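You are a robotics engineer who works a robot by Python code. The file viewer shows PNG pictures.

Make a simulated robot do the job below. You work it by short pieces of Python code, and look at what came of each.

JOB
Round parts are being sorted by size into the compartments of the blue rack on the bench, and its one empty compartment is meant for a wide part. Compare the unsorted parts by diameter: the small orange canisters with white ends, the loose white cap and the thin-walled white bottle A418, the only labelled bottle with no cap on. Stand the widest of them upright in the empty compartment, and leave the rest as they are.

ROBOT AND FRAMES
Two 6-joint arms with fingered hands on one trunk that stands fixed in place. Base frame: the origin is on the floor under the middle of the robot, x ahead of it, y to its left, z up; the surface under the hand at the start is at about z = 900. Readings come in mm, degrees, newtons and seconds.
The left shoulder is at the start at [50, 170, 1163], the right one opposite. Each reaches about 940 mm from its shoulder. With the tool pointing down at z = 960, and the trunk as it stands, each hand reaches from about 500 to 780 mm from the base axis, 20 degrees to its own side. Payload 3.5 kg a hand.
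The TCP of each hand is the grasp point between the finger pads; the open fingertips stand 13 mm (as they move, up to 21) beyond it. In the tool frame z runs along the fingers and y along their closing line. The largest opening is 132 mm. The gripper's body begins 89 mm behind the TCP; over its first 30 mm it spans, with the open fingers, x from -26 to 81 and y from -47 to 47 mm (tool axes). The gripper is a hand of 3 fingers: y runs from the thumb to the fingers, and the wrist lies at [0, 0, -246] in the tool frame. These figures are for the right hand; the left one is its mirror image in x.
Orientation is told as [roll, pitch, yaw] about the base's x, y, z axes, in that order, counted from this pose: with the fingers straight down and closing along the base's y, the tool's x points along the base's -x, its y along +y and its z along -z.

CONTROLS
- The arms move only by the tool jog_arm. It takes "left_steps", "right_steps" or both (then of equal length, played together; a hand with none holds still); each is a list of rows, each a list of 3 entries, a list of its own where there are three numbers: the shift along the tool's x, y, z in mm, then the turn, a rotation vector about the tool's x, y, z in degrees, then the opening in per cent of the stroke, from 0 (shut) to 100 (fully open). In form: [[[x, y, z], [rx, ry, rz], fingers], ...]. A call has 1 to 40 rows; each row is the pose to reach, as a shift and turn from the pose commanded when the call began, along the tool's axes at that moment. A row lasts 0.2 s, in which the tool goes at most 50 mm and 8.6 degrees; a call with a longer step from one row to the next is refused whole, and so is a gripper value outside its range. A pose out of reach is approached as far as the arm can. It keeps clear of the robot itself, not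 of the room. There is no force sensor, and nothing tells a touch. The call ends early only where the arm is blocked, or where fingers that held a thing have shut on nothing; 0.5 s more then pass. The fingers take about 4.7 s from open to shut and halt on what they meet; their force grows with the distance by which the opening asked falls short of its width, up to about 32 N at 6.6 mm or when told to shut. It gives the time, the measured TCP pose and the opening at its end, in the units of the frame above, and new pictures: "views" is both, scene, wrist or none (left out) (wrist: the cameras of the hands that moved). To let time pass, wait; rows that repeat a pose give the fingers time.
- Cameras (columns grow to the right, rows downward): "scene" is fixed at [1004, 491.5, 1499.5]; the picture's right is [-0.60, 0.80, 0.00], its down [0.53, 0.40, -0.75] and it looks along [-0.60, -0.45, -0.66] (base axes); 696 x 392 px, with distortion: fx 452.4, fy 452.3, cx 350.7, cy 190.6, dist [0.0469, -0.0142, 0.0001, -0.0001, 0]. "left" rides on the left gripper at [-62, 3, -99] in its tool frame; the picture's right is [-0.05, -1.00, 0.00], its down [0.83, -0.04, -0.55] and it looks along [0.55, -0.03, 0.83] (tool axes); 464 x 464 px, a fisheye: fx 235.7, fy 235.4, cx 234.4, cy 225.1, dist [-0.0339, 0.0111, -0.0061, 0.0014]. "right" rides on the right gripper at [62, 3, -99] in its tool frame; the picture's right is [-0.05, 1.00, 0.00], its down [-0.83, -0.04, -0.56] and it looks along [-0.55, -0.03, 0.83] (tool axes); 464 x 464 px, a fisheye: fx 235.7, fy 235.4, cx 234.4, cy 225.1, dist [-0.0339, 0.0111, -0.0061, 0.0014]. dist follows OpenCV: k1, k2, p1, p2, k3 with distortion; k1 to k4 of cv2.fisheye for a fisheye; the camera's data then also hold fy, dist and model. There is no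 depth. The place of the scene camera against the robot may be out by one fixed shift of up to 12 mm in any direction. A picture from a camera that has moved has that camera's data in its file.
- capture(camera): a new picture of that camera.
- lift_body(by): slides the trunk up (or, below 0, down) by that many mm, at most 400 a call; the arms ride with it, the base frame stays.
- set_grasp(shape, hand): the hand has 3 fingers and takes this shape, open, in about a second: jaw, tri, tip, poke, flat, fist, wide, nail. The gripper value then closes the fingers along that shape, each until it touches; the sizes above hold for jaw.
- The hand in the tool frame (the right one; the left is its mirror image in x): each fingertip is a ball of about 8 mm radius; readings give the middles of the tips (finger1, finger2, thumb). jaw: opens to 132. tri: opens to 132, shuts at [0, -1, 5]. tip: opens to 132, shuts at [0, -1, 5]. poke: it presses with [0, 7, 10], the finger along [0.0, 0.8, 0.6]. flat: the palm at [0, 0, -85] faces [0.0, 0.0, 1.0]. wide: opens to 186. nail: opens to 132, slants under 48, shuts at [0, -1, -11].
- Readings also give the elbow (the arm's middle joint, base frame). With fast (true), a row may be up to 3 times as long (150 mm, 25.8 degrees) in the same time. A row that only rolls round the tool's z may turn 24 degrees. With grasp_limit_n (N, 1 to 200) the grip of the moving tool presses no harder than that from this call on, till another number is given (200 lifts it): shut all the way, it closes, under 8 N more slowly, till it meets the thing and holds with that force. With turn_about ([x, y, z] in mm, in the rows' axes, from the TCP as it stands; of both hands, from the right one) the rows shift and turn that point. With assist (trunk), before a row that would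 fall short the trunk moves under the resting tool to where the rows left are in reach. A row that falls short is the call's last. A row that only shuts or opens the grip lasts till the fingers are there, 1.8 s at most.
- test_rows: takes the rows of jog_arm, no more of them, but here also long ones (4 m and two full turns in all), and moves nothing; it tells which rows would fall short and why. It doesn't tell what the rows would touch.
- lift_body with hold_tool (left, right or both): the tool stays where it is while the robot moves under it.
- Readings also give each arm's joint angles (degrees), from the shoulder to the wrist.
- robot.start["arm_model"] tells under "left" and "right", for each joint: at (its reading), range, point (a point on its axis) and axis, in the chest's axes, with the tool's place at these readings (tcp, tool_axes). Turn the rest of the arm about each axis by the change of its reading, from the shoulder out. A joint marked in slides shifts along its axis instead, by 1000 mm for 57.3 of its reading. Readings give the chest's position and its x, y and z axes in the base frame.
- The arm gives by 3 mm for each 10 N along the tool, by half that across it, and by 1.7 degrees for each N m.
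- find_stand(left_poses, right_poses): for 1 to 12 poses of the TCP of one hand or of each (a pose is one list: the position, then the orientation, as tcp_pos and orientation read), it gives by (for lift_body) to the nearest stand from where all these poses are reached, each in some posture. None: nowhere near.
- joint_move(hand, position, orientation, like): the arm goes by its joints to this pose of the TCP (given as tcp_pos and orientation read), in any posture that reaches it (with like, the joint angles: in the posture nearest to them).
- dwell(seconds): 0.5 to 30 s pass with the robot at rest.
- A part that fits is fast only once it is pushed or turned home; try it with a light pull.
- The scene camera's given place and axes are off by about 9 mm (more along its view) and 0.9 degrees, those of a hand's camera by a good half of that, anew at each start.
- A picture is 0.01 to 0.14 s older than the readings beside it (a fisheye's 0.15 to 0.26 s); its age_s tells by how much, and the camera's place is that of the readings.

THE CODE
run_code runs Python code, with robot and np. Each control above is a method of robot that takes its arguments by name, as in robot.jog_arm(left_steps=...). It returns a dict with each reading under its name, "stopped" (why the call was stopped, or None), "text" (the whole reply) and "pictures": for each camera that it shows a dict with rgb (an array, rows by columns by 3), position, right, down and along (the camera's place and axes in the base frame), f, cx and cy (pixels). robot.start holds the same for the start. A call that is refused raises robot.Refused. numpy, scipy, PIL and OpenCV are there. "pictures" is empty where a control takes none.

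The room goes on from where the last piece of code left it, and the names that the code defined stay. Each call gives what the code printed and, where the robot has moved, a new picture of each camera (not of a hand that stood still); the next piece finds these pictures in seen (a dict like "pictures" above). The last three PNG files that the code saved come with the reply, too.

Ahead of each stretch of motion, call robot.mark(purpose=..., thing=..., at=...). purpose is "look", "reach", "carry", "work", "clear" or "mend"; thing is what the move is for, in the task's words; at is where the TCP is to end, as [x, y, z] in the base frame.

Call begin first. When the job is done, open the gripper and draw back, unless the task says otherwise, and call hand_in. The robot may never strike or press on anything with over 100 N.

Request:
begin()

```text
The code runs in /workdir/runs/start0.
clock: 0.0
left_tcp_pos: [532.0, 407.3, 1159.1]
left_orientation: [0.0, 0.0, 0.0]
left_grip_width: 131.6
left_shape: jaw
left_fingertips: [[-11.5, 73.4, 4.7], [12.6, 75.0, 4.6], [0.3, -75.3, 4.7]]
left_joint angles: [26.2, 114.4, 0.0, 9.7, 0.0, -114.4, 63.8]
left_elbow: [450.3, 367.9, 1364.4]
right_tcp_pos: [645.4, -175.1, 1048.8]
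right_orientation: [-0.1, -0.1, 0.0]
right_grip_width: 131.6
right_shape: jaw
right_fingertips: [[11.8, 74.5, 4.5], [-11.5, 74.0, 5.4], [0.2, -75.1, 3.6]]
right_joint angles: [0.4, 102.6, 0.0, 10.9, 0.0, -102.6, -90.4]
right_elbow: [546.5, -176.0, 1272.1]
trunk travel left (down, up): [-648.0, 62.0]
chest position: [-0.4, 0.1, 1161.5]
chest axes: [[1.0, 0.0, -0.0002], [0.0, 1.0, -0.0003], [0.0002, 0.0003, 1.0]]
at 0 s; pictures: scene, right, left
```

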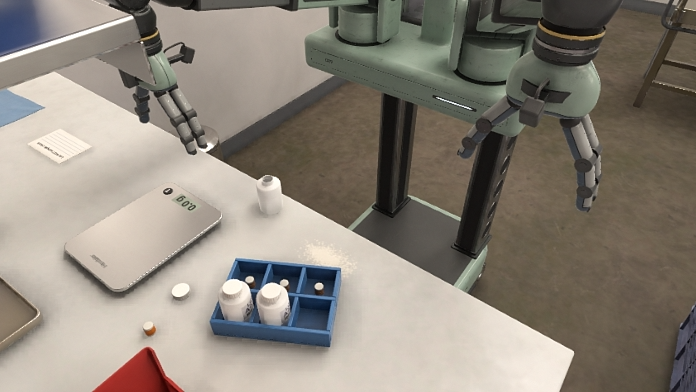

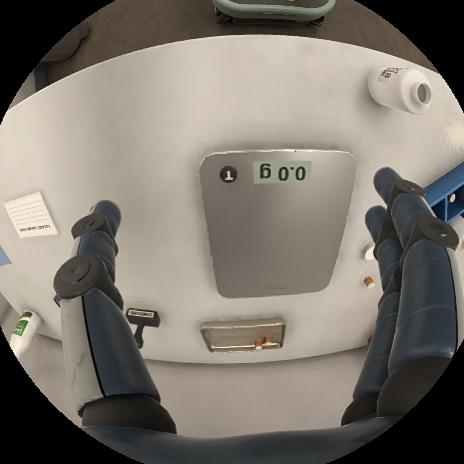

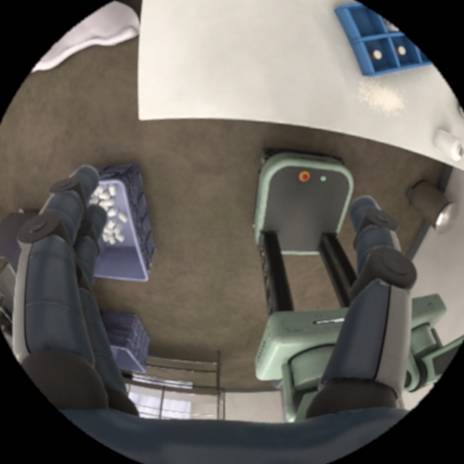

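```python
import cv2
from PIL import Image
S=robot.start
print(S.keys())
for k,p in S['pictures'].items():
    print(k,{a:b for a,b in p.items() if a!='rgb'})
print(S['arm_model'])
def crop(p,box,s,name):
    im=Image.fromarray(np.asarray(p['rgb']).astype(np.uint8)).crop(box)
    im=im.resize((im.width*s,im.height*s),Image.BICUBIC); im.save(name)
P=S['pictures']
crop(P['scene'],(130,160,370,360),5,'a.png')
crop(P['right'],(340,40,464,164),8,'b.png')
crop(P['left'],(324,0,464,180),6,'c.png')
```

```text
dict_keys(['stopped', 'text', 'clock', 'left_tcp_pos', 'left_orientation', 'left_grip_width', 'left_shape', 'left_fingertips', 'left_joint angles', 'left_elbow', 'right_tcp_pos', 'right_orientation', 'right_grip_width', 'right_shape', 'right_fingertips', 'right_joint angles', 'right_elbow', 'trunk travel left (down, up)', 'chest position', 'chest axes', 'pictures', 'arm_model'])
scene {'position': array([1004. ,  491.5, 1499.5]), 'right': array([-0.5995,  0.8004,  0.    ]), 'down': array([ 0.5291,  0.3963, -0.7503]), 'along': array([-0.6006, -0.4498, -0.6611]), 'f': 452.4, 'cx': 350.7, 'cy': 190.6, 'fy': 452.3, 'dist': array([ 0.0469, -0.0142,  0.0001, -0.0001,  0.    ]), 'model': 'radial', 'age_s': 0.04}
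right {'position': array([ 583.8, -171. , 1148. ]), 'right': array([5.160e-02, 9.986e-01, 7.000e-04]), 'down': array([ 0.8306, -0.0433,  0.5551]), 'along': array([ 0.5543, -0.0281, -0.8319]), 'f': 235.7, 'cx': 234.4, 'cy': 225.1, 'fy': 235.4, 'dist': array([-0.0339,  0.0111, -0.0061,  0.0014]), 'model': 'fisheye', 'age_s': 0.249}
left {'position': array([ 595.1,  411.7, 1257. ]), 'right': array([ 5.270e-02, -9.987e-01, -1.000e-04]), 'down': array([-0.8301, -0.0438,  0.556 ]), 'along': array([-0.5551, -0.0292, -0.8312]), 'f': 235.7, 'cx': 234.4, 'cy': 225.1, 'fy': 235.4, 'dist': array([-0.0339,  0.0111, -0.0061,  0.0014]), 'model': 'fisheye', 'age_s': 0.237}
{'left': {'at': [26.18, 114.43, 0.01, 9.71, -0.01, -114.39, 63.8], 'range': [[-107.0, 107.0], [38.0, 138.0], [0.0, 0.0], [0.0, 16.0], [-164.0, 164.0], [-115.0, 115.0], [-172.0, 172.0]], 'point': [[49.8, 169.7, -129.2], [49.8, 169.7, 0.8], [294.8, 290.2, 124.9], [449.6, 366.3, 203.4], [449.6, 366.3, 203.4], [531.3, 406.4, 244.8], [531.4, 406.5, 179.8]], 'axis': [[-0.0002, -0.0003, 1.0], [0.4412, -0.8974, -0.0001], [0.0, 0.0, 0.0], [0.8169, 0.4016, 0.4139], [-0.8169, -0.4016, -0.4139], [0.4413, -0.8973, -0.0004], [-0.0008, -0.0008, 1.0]], 'slides': [False, False, False, True, False, False, False], 'tcp': [531.5, 406.6, -1.6], 'tool_axes': [[-1.0, 0.0002, -0.0008], [0.0002, 1.0, 0.0008], [0.0008, 0.0008, -1.0]]}, 'right': {'at': [0.44, 102.59, 0.0, 10.93, 0.0, -102.59, -90.44], 'range': [[-107.0, 107.0], [38.0, 138.0], [0.0, 0.0], [0.0, 16.0], [-164.0, 164.0], [-115.0, 115.0], [-172.0, 172.0]], 'point': [[49.8, -170.3, -129.3], [49.8, -170.3, 0.7], [342.5, -172.6, 66.1], [548.2, -174.2, 112.1], [548.2, -174.2, 112.1], [645.8, -174.9, 133.9], [645.8, -174.9, 68.9]], 'axis': [[0.0002, 0.0003, -1.0], [-0.0077, -1.0, -0.0003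], [0.0, 0.0, 0.0], [0.9759, -0.0076, 0.2181], [0.9759, -0.0076, 0.2181], [-0.0077, -1.0, -0.0002], [0.0002, 0.0002, -1.0]], 'slides': [False, False, False, True, False, False, False], 'tcp': [645.8, -174.9, -112.4], 'tool_axes': [[-1.0, 0.0, -0.0002], [0.0, 1.0, 0.0002], [0.0002, 0.0002, -1.0]]}}
at 0 s; pictures: a.png, b.png, c.png
```

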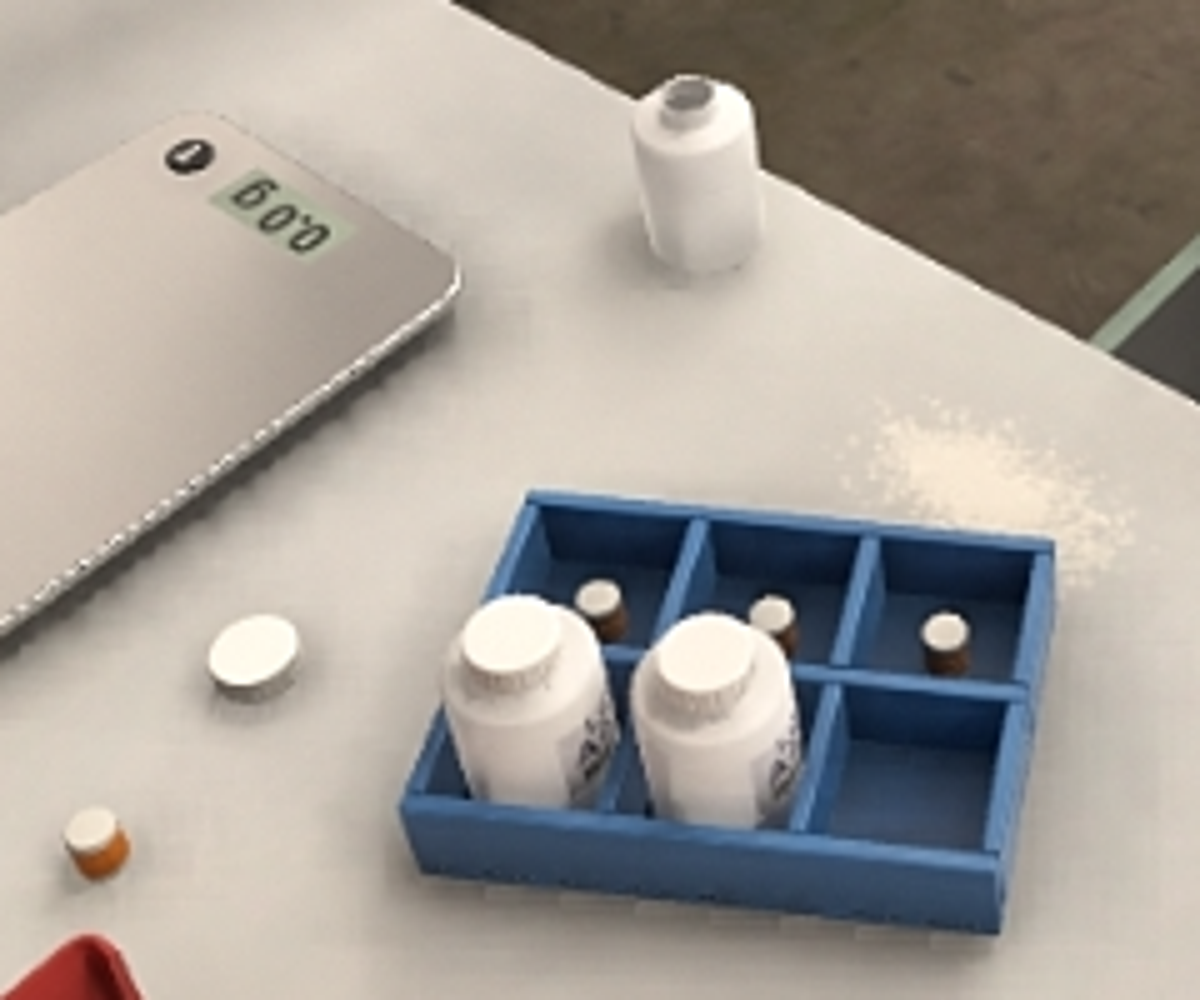

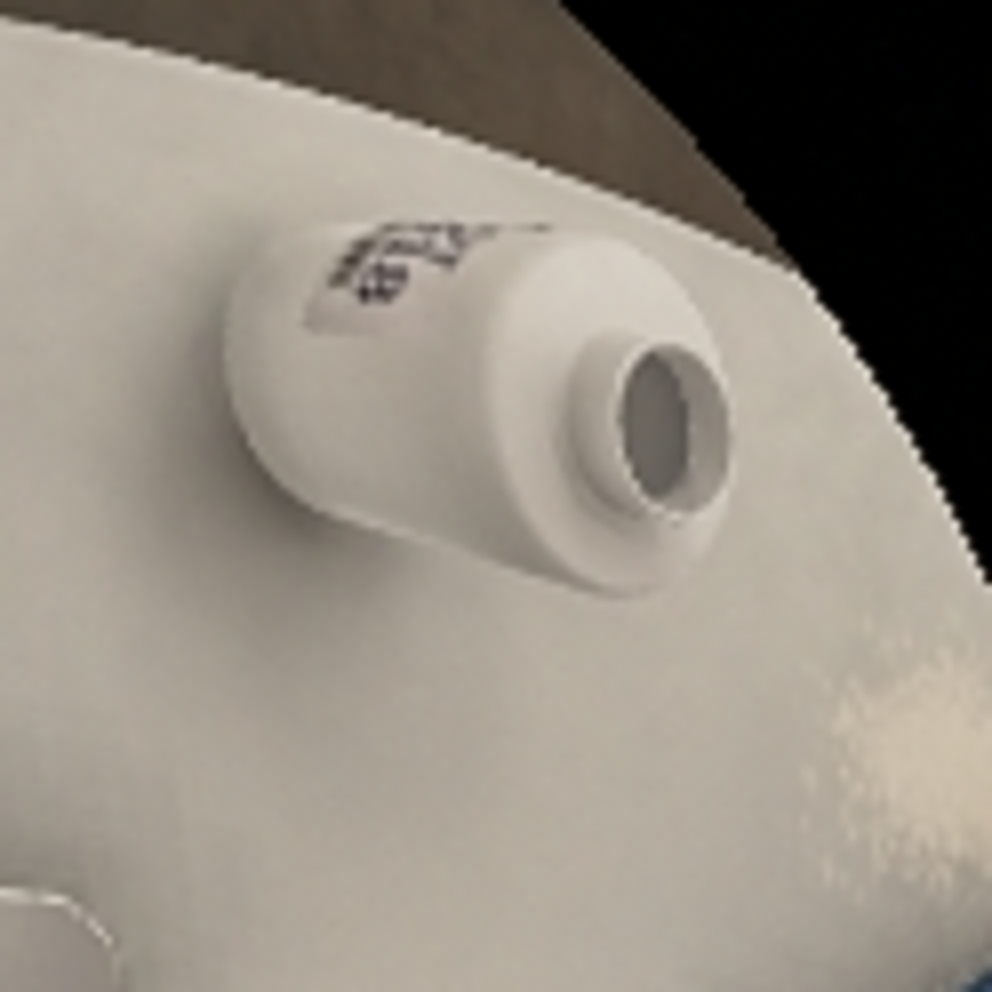

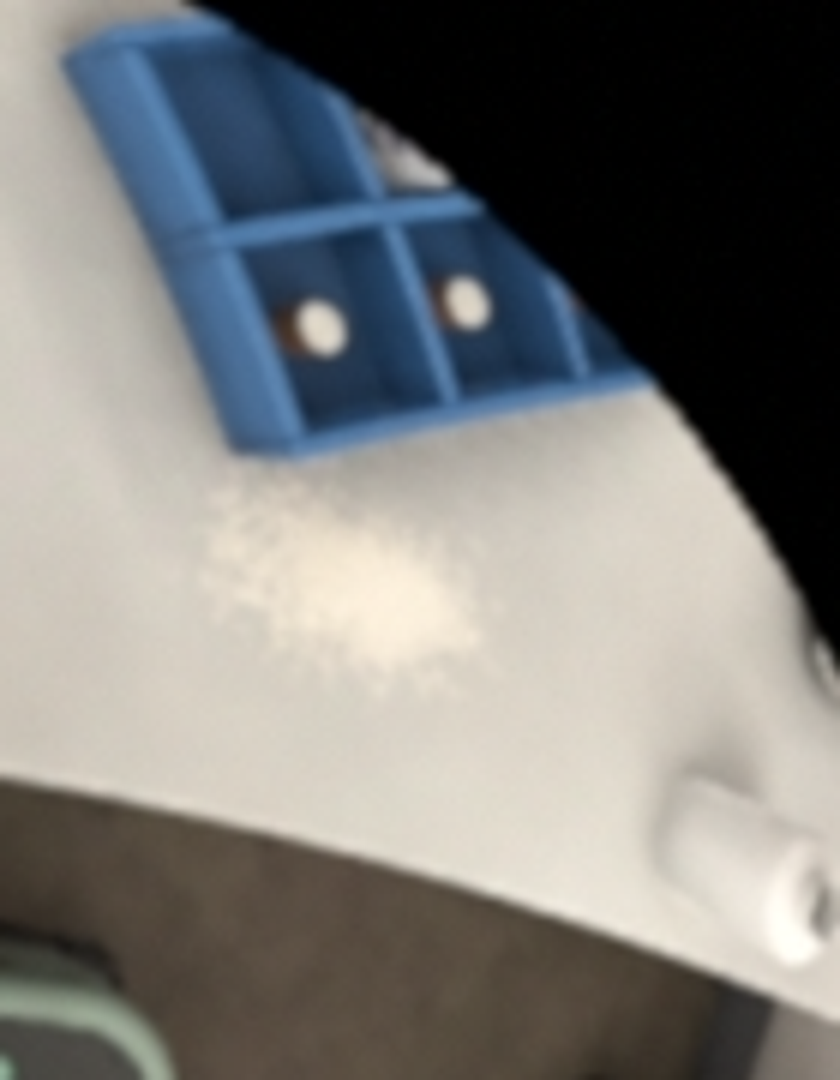

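```python
from scipy.spatial.transform import Rotation as Rot
from scipy.optimize import least_squares
np.set_printoptions(precision=2,suppress=True)
def K(p): return np.array([[p['f'],0,p['cx']],[0,p['fy'],p['cy']],[0,0,1.]])
def Rc(p):
    M=np.array([p['right'],p['down'],p['along']],float).T
    u,s,v=np.linalg.svd(M); return u@v
def ray(p,uv):
    uv=np.array(uv,float).reshape(-1,1,2)
    if p['model']=='fisheye': n=cv2.fisheye.undistortPoints(uv,K(p),np.array(p['dist'],float))
    else: n=cv2.undistortPoints(uv,K(p),np.array(p['dist'],float))
    n=n.reshape(-1,2); d=np.c_[n,np.ones(len(n))]@Rc(p).T
    d/=np.linalg.norm(d,axis=1)[:,None]
    return d[0] if len(d)==1 else d
def proj(p,X):
    X=np.array(X,float).reshape(-1,3); c=(X-p['position'])@Rc(p)
    if p['model']=='fisheye':
        r=np.hypot(c[:,0],c[:,1]); th=np.arctan2(r,c[:,2]); k=p['dist']
        td=th*(1+k[0]*th**2+k[1]*th**4+k[2]*th**6+k[3]*th**8)
        uv=np.c_[p['f']*td*c[:,0]/r+p['cx'],p['fy']*td*c[:,1]/r+p['cy']]
    else:
        uv=cv2.projectPoints(c.reshape(-1,1,3),np.zeros(3),np.zeros(3),K(p),np.array(p['dist'],float))[0].reshape(-1,2)
    return uv
def onz(p,uv,z):
    d=ray(p,uv); return p['position']+d*(z-p['position'][2])/d[2]
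def tri(obs):
    A=np.zeros((3,3));b=np.zeros(3)
    for p,uv in obs:
        d=ray(p,uv);M=np.eye(3)-np.outer(d,d);A+=M;b+=M@p['position']
    X=np.linalg.solve(A,b)
    return X,[np.round(proj(p,X)[0]-uv,1) for p,uv in obs]
def cp(x,y,box,s): return np.array([box[0]+(x+.5)/s-.5,box[1]+(y+.5)/s-.5])
sc,rr,ll=P['scene'],P['right'],P['left']
a=lambda x,y:cp(x,y,(130,160),5); b=lambda x,y:cp(x,y,(340,40),8); c=lambda x,y:cp(x,y,(324,0),6)
print('mouth',tri([(sc,a(689,94)),(rr,b(675,429))]))
print('mouth',tri([(sc,a(689,94)),(rr,b(675,429)),(ll,c(828,903))]))
print('can1',tri([(sc,a(945,631)),(ll,c(322,327))]))
print('can2',tri([(sc,a(772,612)),(ll,c(468,302))]))
print('rack corner',tri([(sc,a(1054,540)),(ll,c(295,457))]))
print('rack corner2',tri([(sc,a(1003,860)),(ll,c(112,28))]))
for n,u in dict(c1=(1054,540),c2=(1003,860),c3=(402,803),c4=(528,492)).items(): print(n,onz(sc,a(*u),930))
print('bottom',onz(sc,a(999,935),900),onz(sc,a(420,872),900))
print('cap',onz(sc,a(207,660),910),onz(sc,a(300,645),910))
print('can',onz(sc,a(66,835),920),onz(sc,a(118,823),920))
print('bottle',onz(sc,a(632,125),960),onz(sc,a(755,115),960))
crop(P['right'],(180,230,420,380),5,'a.png')
crop(P['scene'],(0,0,348,392),3,'b.png')
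crop(P['right'],(364,140,464,260),8,'c.png')
```

```text
mouth (array([576.8 ,  -7.63, 973.76]), [array([ 4.9, -3.9]), array([-6.2,  8.5])])
mouth (array([581.91,  -5.18, 973.09]), [array([ 3.9, -1.6]), array([-5.3, 14.2]), array([0. , 4.8])])
can1 (array([692.32, 199.15, 926.09]), [array([1.4, 1.9]), array([2.2, 0.8])])
can2 (array([719.39, 151.52, 926.99]), [array([1.1, 1.8]), array([1.8, 0.8])])
rack corner (array([650.82, 209.88, 936.31]), [array([1.6, 2.1]), array([2.5, 1. ])])
rack corner2 (array([750.95, 270.78, 945.03]), [array([2.1, 2.2]), array([2.9, 0.6])])
c1 [645.11 202.2  930.  ]
c2 [743.22 260.3  930.  ]
c3 [831.28 111.06 930.  ]
c4 [731.5   53.19 930.  ]
bottom [748.78 262.18 900.  ] [834.17 113.39 900.  ]
cap [827.59   8.88 910.  ] [806.9   27.43 910.  ]
can [891.58  35.61 920.  ] [880.56  44.13 920.  ]
bottle [604.36 -24.05 960.  ] [573.34   7.92 960.  ]
at 0 s; pictures: a.png, b.png, c.png
```

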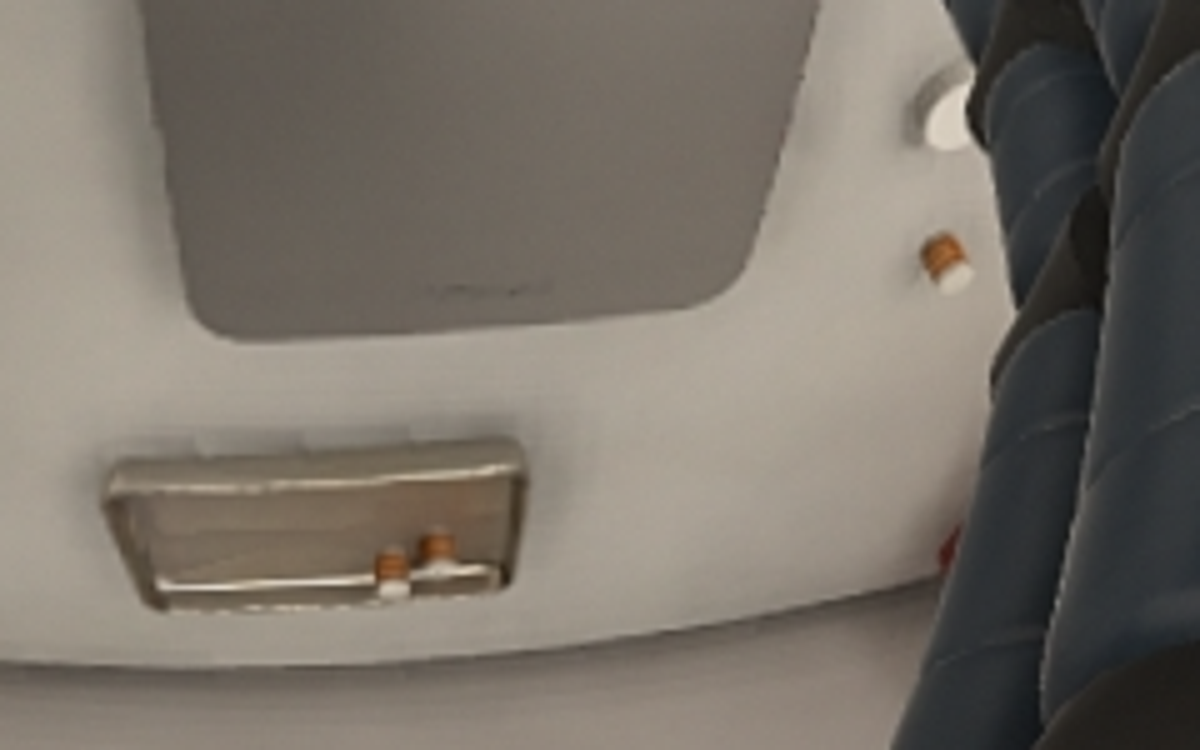

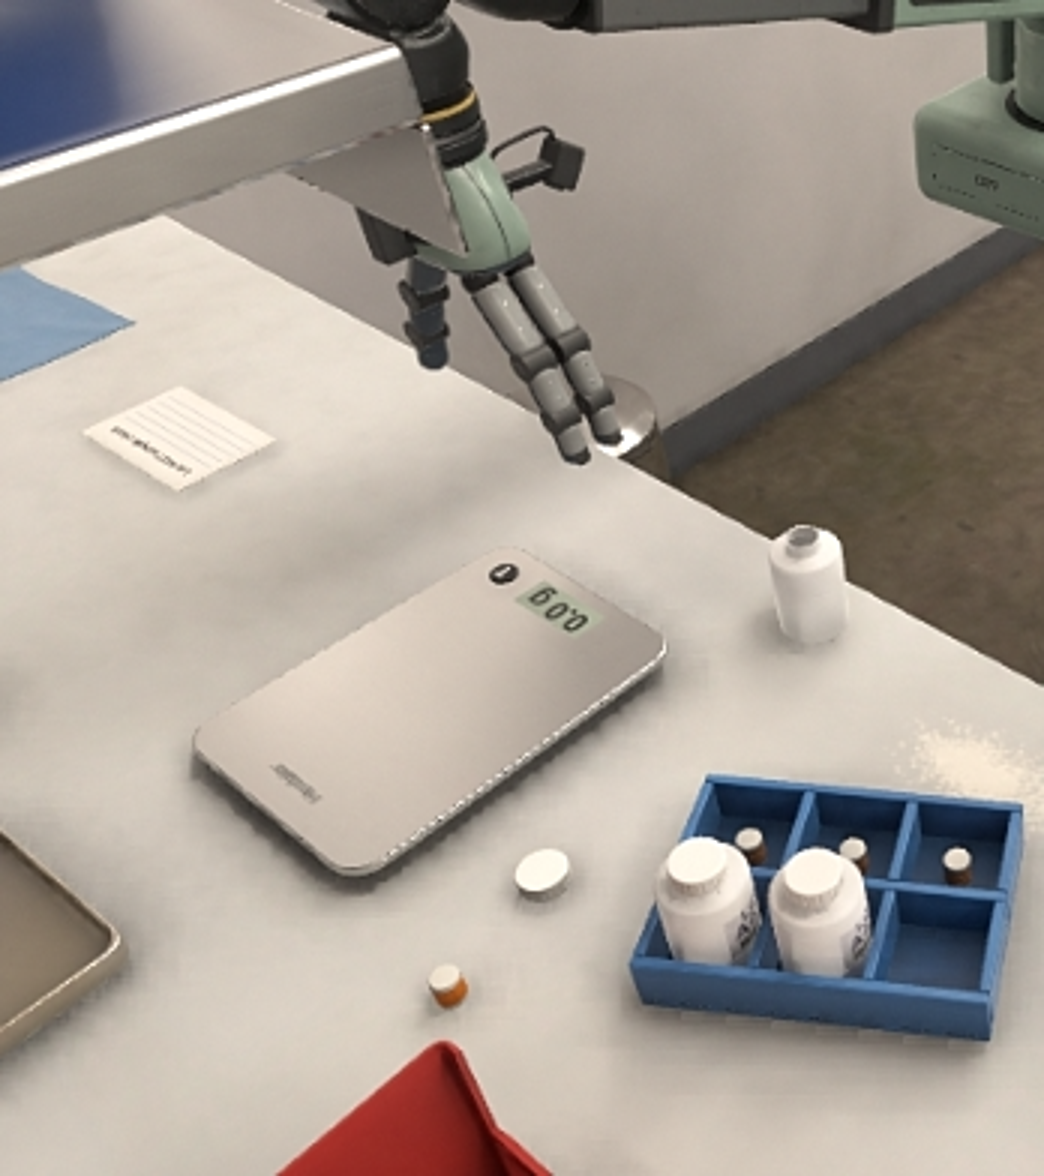

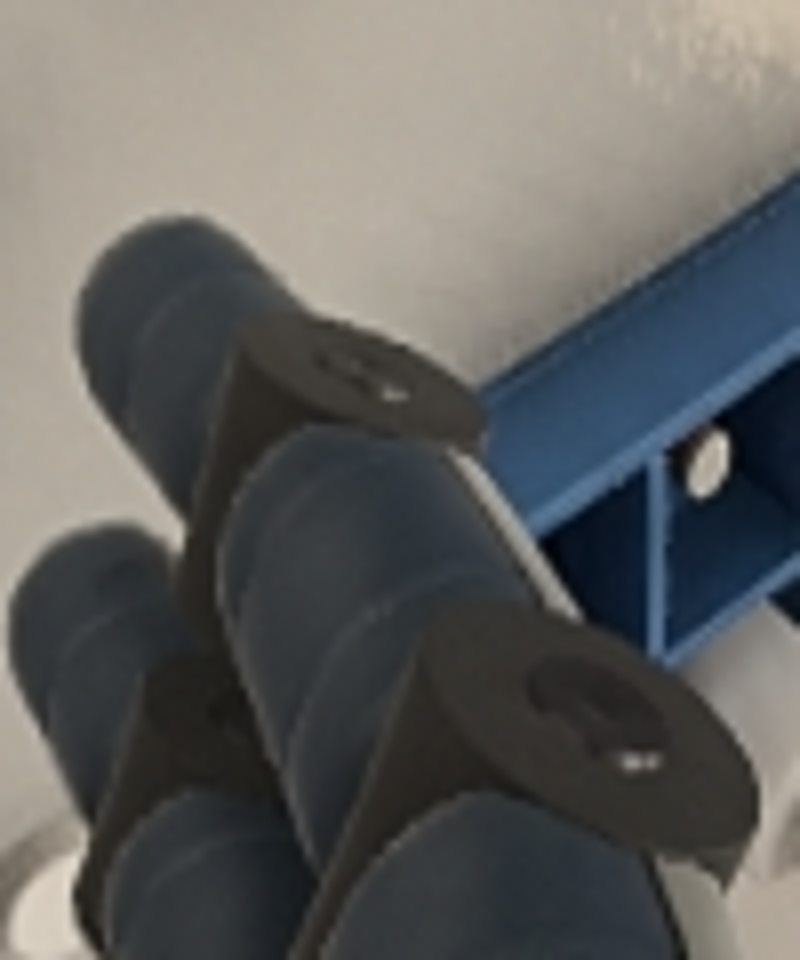

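```python
R0=np.diag([-1.,1,-1])
def Rt(o): return Rot.from_euler('xyz',o,degrees=True).as_matrix()@R0
def tips(r,h): return np.array(r[h+'_tcp_pos'])+np.array(r[h+'_fingertips'])@Rt(r[h+'_orientation']).T
def over(p,box,s,name,pts=(),curves=(),gam=1.0):
    im=Image.fromarray(np.asarray(p['rgb']).astype(np.uint8)).crop(box)
    im=np.array(im.resize((im.width*s,im.height*s),Image.BICUBIC))
    im=(255*(im/255.)**gam).astype(np.uint8)
    f=lambda X:((proj(p,X)-np.array(box[:2])+.5)*s-.5)
    for X in pts:
        u=f(X)[0]; cv2.circle(im,(int(round(u[0])),int(round(u[1]))),3,(255,0,0),-1)
    for C in curves:
        cv2.polylines(im,[np.round(f(C)*16).astype(np.int32)],False,(0,255,0),1,cv2.LINE_AA,4)
    Image.fromarray(im).save(name)
def ball(p,X,r=8):
    d=X-p['position'];d/=np.linalg.norm(d);e=np.cross(d,[0.3,0.2,1]);e/=np.linalg.norm(e);g=np.cross(d,e)
    t=np.linspace(0,2*np.pi,40)[:,None];return X+r*(e*np.cos(t)+g*np.sin(t))
T=tips(S,'right');over(sc,(120,90,230,170),10,'a.png',T,[ball(sc,x) for x in T],0.7)
T=tips(S,'left');over(sc,(445,120,615,225),7,'b.png',T,[ball(sc,x) for x in T],0.6)
over(ll,(30,140,430,290),3,'c.png',T,[ball(ll,x) for x in T],0.7)
```

```text
at 0 s; pictures: a.png, b.png, c.png
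```

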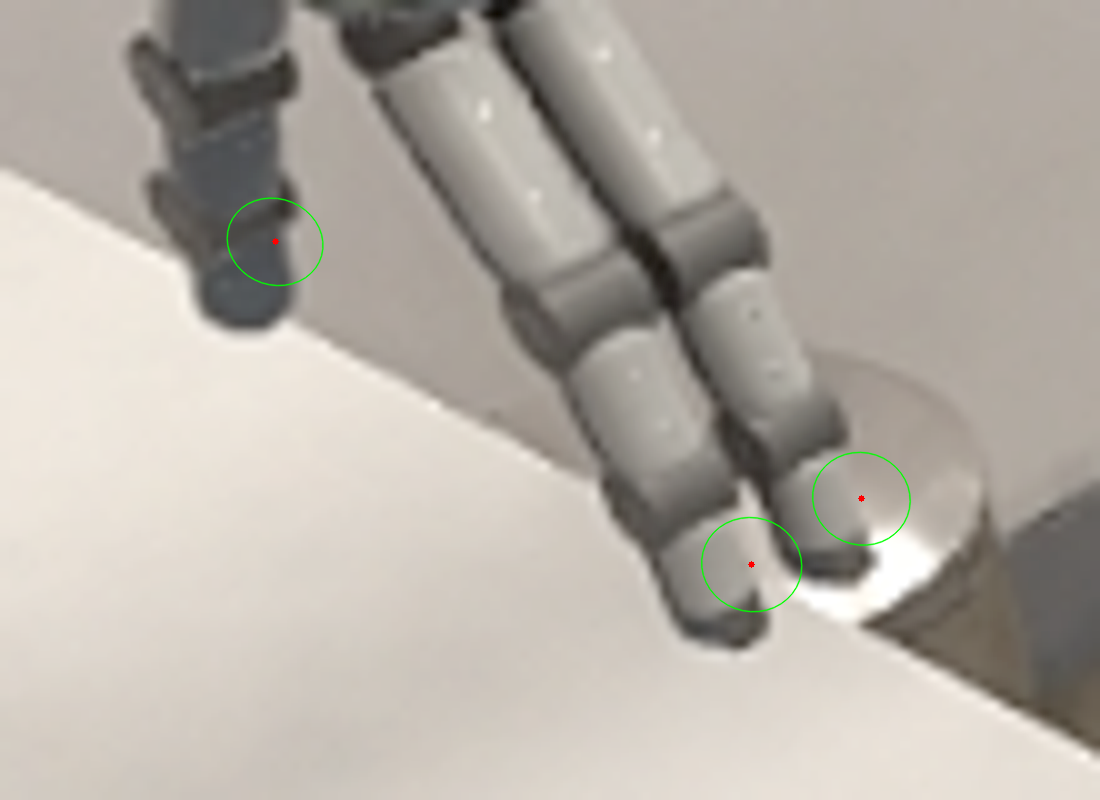

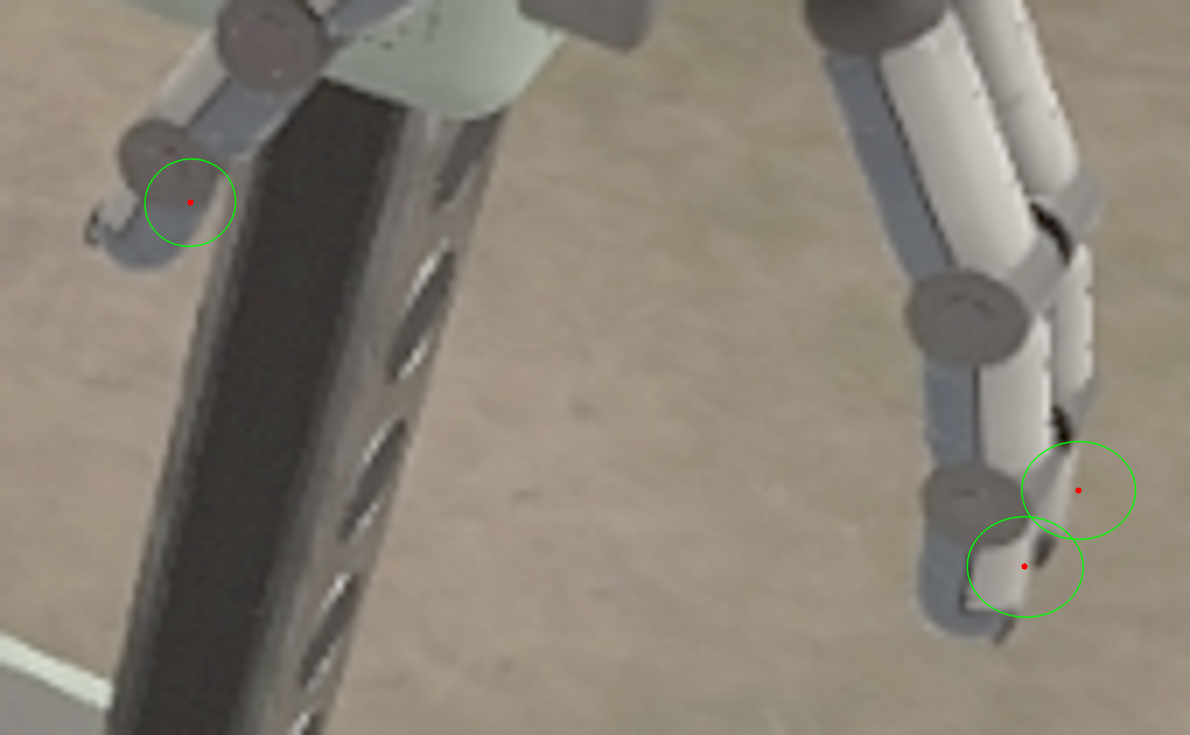

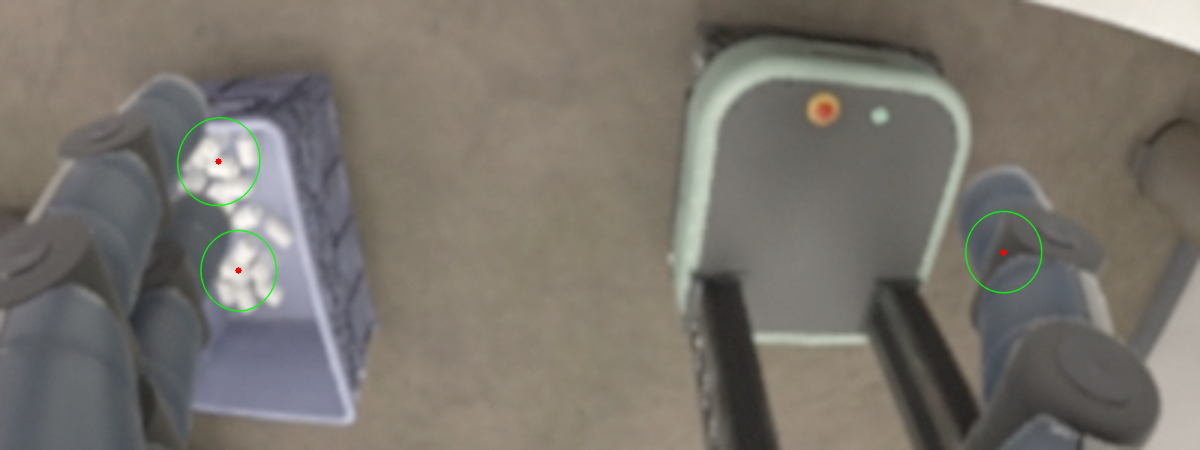

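```python
def multi(items,s,name,gam=0.7):
    ims=[]
    for p,box in items:
        im=Image.fromarray(np.asarray(p['rgb']).astype(np.uint8)).crop(box)
        ims.append(np.array(im.resize((im.width*s,im.height*s),Image.BICUBIC)))
    im=np.hstack(ims); Image.fromarray((255*(im/255.)**gam).astype(np.uint8)).save(name)
multi([(ll,(60,160,120,240)),(ll,(340,180,400,260))],10,'a.png')
multi([(rr,(80,180,140,260)),(rr,(355,160,415,240))],10,'b.png')
over(sc,(200,245,350,355),8,'c.png')
```

```text
at 0 s; pictures: a.png, b.png, c.png
```

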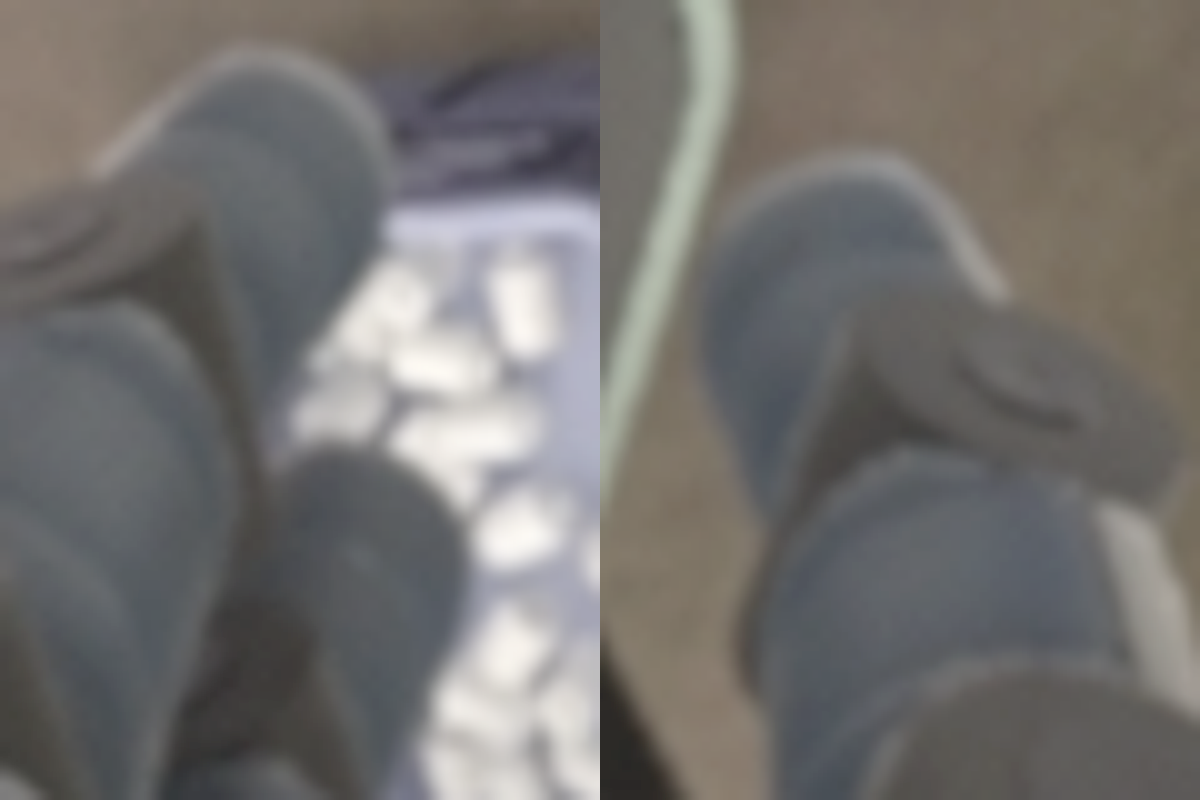

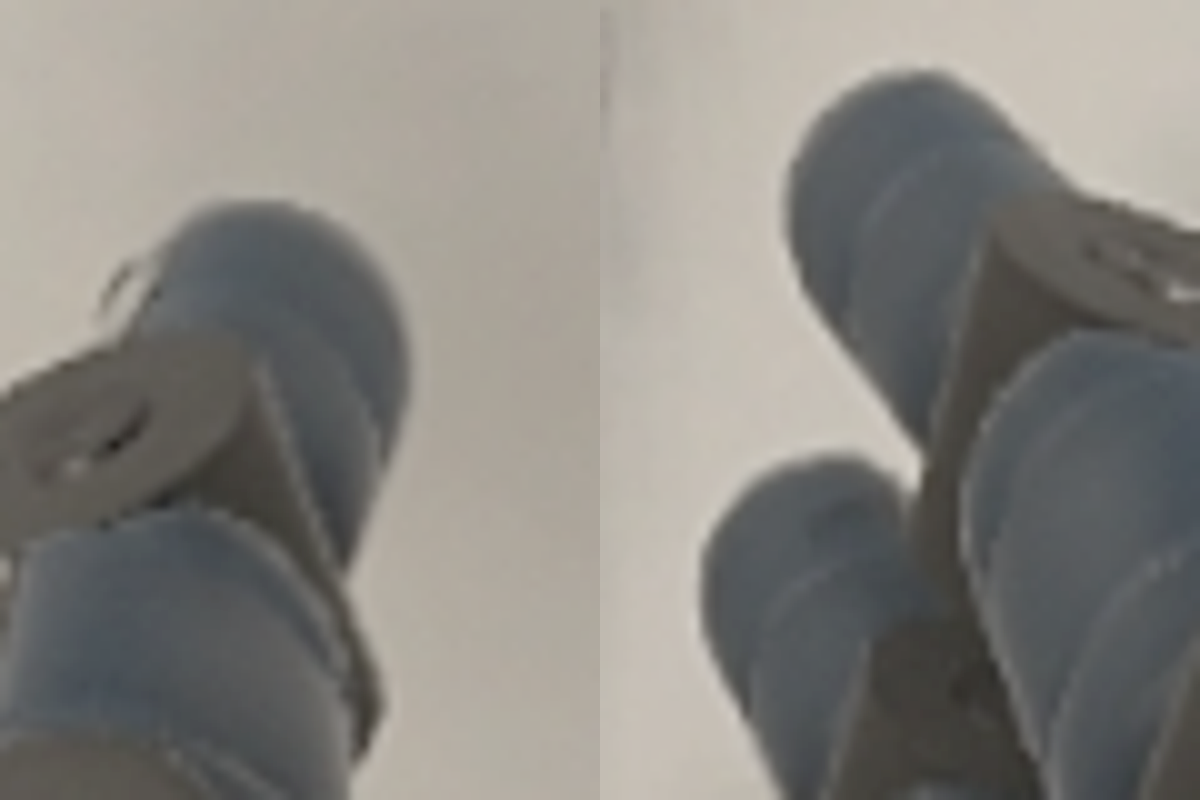

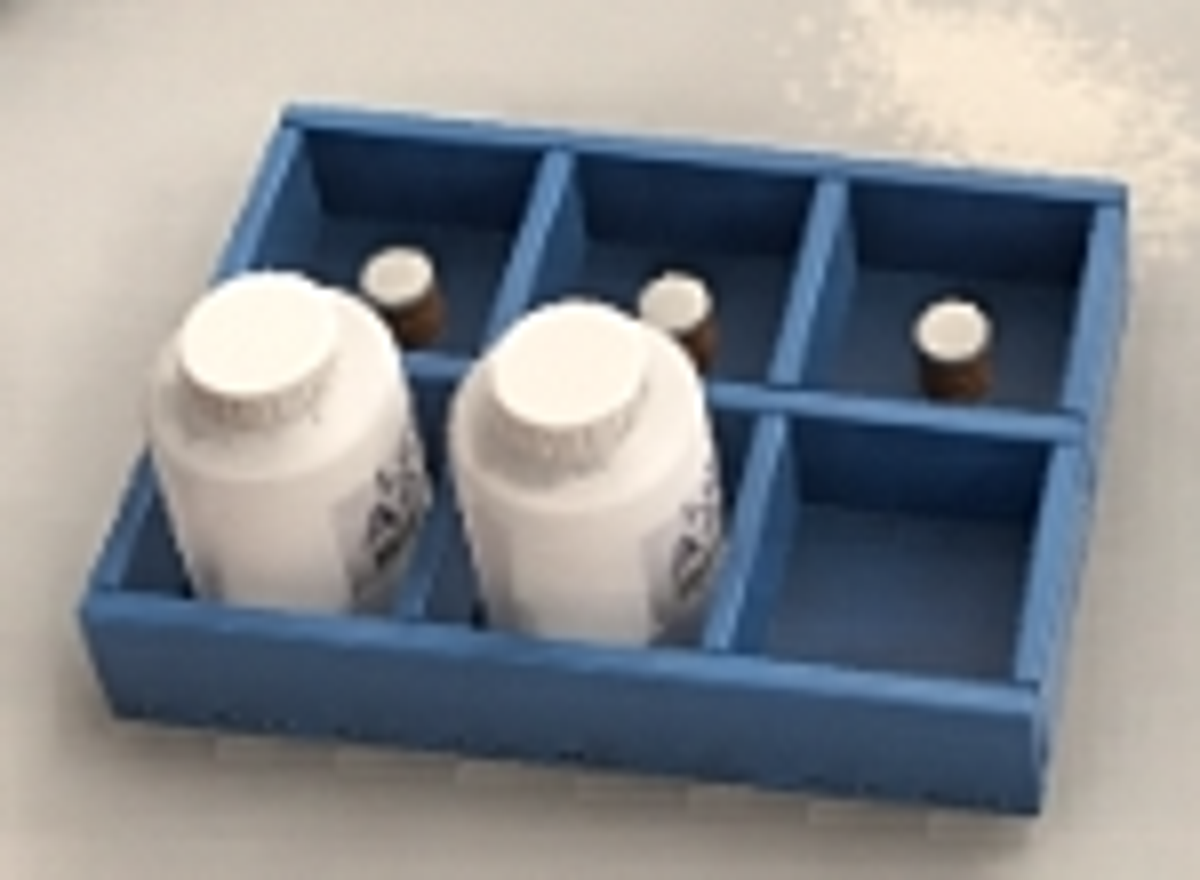

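```python
TIP={'right':np.array([[12,74.3,5],[-12,74.3,5],[0,-75,4.]]),'left':np.array([[-12,74.3,5],[12,74.3,5],[0,-75,4.]])}
def tipsN(r,h): return np.array(r[h+'_tcp_pos'])+TIP[h]@Rt(r[h+'_orientation']).T
TL,TR=tipsN(S,'left'),tipsN(S,'right')
for k in P: P[k]['name']=k
OBS=[] # (pic, uv, target, sigma)
def add(p,box,s,lst,sig=0.6):
    for t,u in lst: OBS.append((p,cp(u[0],u[1],box,s),t,sig))
add(ll,(60,160),10,[(TL[0],(250,190)),(TL[1],(345,570))],1.5); add(ll,(340,180),10,[(TL[2],(230,305))],1.5)
add(rr,(80,180),10,[(TR[2],(283,345))],1.5); add(rr,(355,160),10,[(TR[0],(320,215)),(TR[1],(225,590))],1.5)
add(sc,(120,90),10,[(TR[2],(244,286)),(TR[0],(822,535)),(TR[1],(716,601))],0.7)
add(sc,(445,120),7,[(TL[2],(147,224)),(TL[0],(974,588))],0.7)
# rack: ('r',i,di,j,dj,top): u=i*pu+di*t/2 , v=j*pv+dj*t/2 ; origin = middle of the empty compartment; u to the far side (short axis), v to the left end
add(sc,(200,245),8,[(('r',-1.5,-1,.5,1,1),(1129,187)),(('r',.5,1,.5,1,1),(1041,706)),(('r',.5,1,-2.5,-1,1),(80,607)),(('r',-1.5,-1,-2.5,-1,1),(285,104)),
  (('r',.5,1,.5,1,0),(1038,816)),(('r',.5,1,-2.5,-1,0),(113,716)),
  (('r',-.5,1,-.5,1,1),(786,416)),(('r',-.5,1,.5,-1,1),(1053,444)),(('r',.5,-1,.5,-1,1),(1013,682)),(('r',.5,-1,-.5,1,1),(730,652)),
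  (('r',-1.5,1,.5,-1,1),(1093,205)),(('r',-1.5,1,-.5,1,1),(846,181)),
  ('can1',(952,329)),('can2',(675,301))])
add(ll,(324,0),6,[('can1',(322,327)),('can2',(468,302)),(('r',-1.5,-1,.5,1,1),(292,460)),(('r',-1.5,-1,.5,1,0),(230,450)),(('r',.5,1,.5,1,0),(62,62)),
  (('r',-.5,1,-.5,1,1),(368,200)),(('r',-.5,1,.5,-1,1),(228,222)),(('r',.5,-1,.5,-1,1),(142,48)),(('r',-1.5,1,.5,-1,1),(308,433))],0.8)
add(sc,(130,160),5,[('mouth',(689,94)),('T',(189,157)),('can0',(92,829))])
add(rr,(340,40),8,[('mouth',(675,429))]); add(rr,(180,230),5,[('can0',(955,278))]); add(rr,(364,140),8,[('can2',(708,462))])
add(rr,(0,0),1,[('T',(228,174))],0.8)
add(ll,(324,0),6,[('mouth',(828,903))],1.5)
add(sc,(0,0),3,[('p1',(180,387)),('p2',(275,440)),('p3',(180,491)),('p4',(84,433))],0.8)
add(rr,(0,0),1,[('p1',(4,204)),('p2',(39,191)),('p3',(58,233)),('p4',(21,237))],1.2)
def rackpt(q,t):
    x,y,yaw,pu,pv,th,H,zt=q
    u=t[1]*pu+t[2]*th/2; v=t[3]*pv+t[4]*th/2; c_,s_=np.cos(np.radians(yaw)),np.sin(np.radians(yaw))
    return np.array([x+c_*u-s_*v,y+s_*u+c_*v,zt+H*t[5]])
def corr(p,e=None):
    if e is None: e=CAL[p['name']]
    R=Rc(p); R2=R@Rot.from_rotvec(np.radians(e[3:])).as_matrix()
    q=dict(p); q['position']=p['position']+R@e[:3]; q['right'],q['down'],q['along']=R2.T; return q
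def solve(verbose=True):
    global CAL,RK,PTS,COV,PE
    names=sorted({o[2] for o in OBS if isinstance(o[2],str)})
    pics=[]
    for o in OBS:
        if not any(o[0] is p for p in pics): pics.append(o[0])
    hp=[p for p in pics if p['name']!='scene']
    x0=np.r_[np.zeros(18),[734,210,30,56,56,5,32,900],np.concatenate([tri([(o[0],o[1]) for o in OBS if isinstance(o[2],str) and o[2]==n])[0] for n in names]),np.zeros(6*len(hp))]
    n0=26+3*len(names)
    def un(x): return dict(scene=x[:6],left=x[6:12],right=x[12:18]),x[18:26],{n:x[26+3*i:29+3*i] for i,n in enumerate(names)},{id(p):x[n0+6*i:n0+6*i+6] for i,p in enumerate(hp)}
    def f(x):
        cal,q,pts,pe=un(x); r=[]
        cc={id(p):corr(p,cal[p['name']]+pe.get(id(p),0)) for p in pics}
        for p,uv,t,sg in OBS:
            X=pts[t] if isinstance(t,str) else rackpt(q,t) if isinstance(t,tuple) else t
            r+=list((proj(cc[id(p)],X)[0]-uv)/sg)
        r+=list(x[:6]/[9,9,12,.6,.6,.6])+list(x[6:12]/[4,4,5,.4,.4,.4])+list(x[12:18]/[4,4,5,.4,.4,.4])
        r+=[(q[7]-900)/4]+[(pts[n][2]-q[7]-.3)/.5 for n in names if n[0]=='p']
        for e in pe.values(): r+=list(e/[.4,.4,.4,.08,.08,.08])
        return np.array(r)
    s=least_squares(f,x0,loss='soft_l1',f_scale=2); CAL,RK,PTS,PE=un(s.x)
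    COV=np.linalg.inv(s.jac.T@s.jac); sd=un(np.sqrt(np.diag(COV)))
    if verbose:
        for k in CAL: print(k,CAL[k],sd[0][k])
        print('rack',RK,sd[1])
        for n in names: print(n,PTS[n],sd[2][n])
        for i,o in enumerate(OBS):
            e=s.fun[2*i:2*i+2]
            if np.abs(e).max()>1.7: print('big',i,o[0]['name'],o[2],e*o[3])
solve()
```

```text
scene [ 6.01 -0.43 -3.31  0.37  0.08  0.17] [3.43 3.41 1.81 0.29 0.25 0.17]
left [ 5.58  6.31  8.21 -0.36  0.22  0.17] [1.15 0.9  0.99 0.32 0.28 0.16]
right [-7.07  3.17  9.69 -0.05 -0.21  0.45] [1.04 0.94 0.91 0.33 0.24 0.21]
rack [729.86 222.91  29.68  55.78  55.77   5.64  33.63 900.9 ] [1.14 0.96 0.26 0.38 0.31 0.39 1.11 1.64]
T [ 678.19 -189.88  918.35] [1.09 1.07 1.62]
can0 [878.58  36.41 916.39] [1.24 1.6  1.87]
can1 [680.71 194.77 922.67] [1.51 1.6  2.64]
can2 [707.71 146.37 922.59] [1.22 1.21 1.45]
mouth [576.54 -10.76 971.29] [0.91 1.08 1.11]
p1 [ 679.31 -598.95  901.24] [2.25 4.67 1.71]
p2 [ 673.54 -474.7   901.17] [1.91 3.55 1.7 ]
p3 [ 748.27 -469.13  901.24] [1.89 3.42 1.69]
p4 [ 753.4  -593.56  901.23] [2.16 4.45 1.7 ]
at 0 s; pictures: none, as the robot has not moved
```

```python
def circ(x,y,z,r):
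    t=np.linspace(0,2*np.pi,60);return np.c_[x+r*np.cos(t),y+r*np.sin(t),z+0*t]
def bottle(x,y,z0=900.5,r=21.5,hs=55,H=71,rn=9.5):
    return [circ(x,y,z0,r),circ(x,y,z0+hs,r),circ(x,y,z0+H,rn)]
def seg(A,B): return np.linspace(A,B,12)
def comp(top=1):
    C=[rackpt(RK,('r',i*.5,-i,j*.5,-j,top)) for i,j in [(1,1),(1,-1),(-1,-1),(-1,1),(1,1)]]
    return [np.vstack([seg(C[i],C[i+1]) for i in range(4)])]
m=PTS['mouth']
over(corr(sc),(245,165,295,225),16,'a.png',curves=bottle(*m[:2]),gam=1.8)
over(corr(rr),(355,50,445,130),11,'b.png',curves=bottle(*m[:2]),gam=1.2)
nb=rackpt(RK,('r',0,0,-1,0,0))
over(corr(sc),(200,245,350,355),8,'c.png',curves=comp()+comp(.12)+bottle(nb[0],nb[1],905,22,55,74,13))
```

```text
at 0 s; pictures: a.png, b.png, c.png
```

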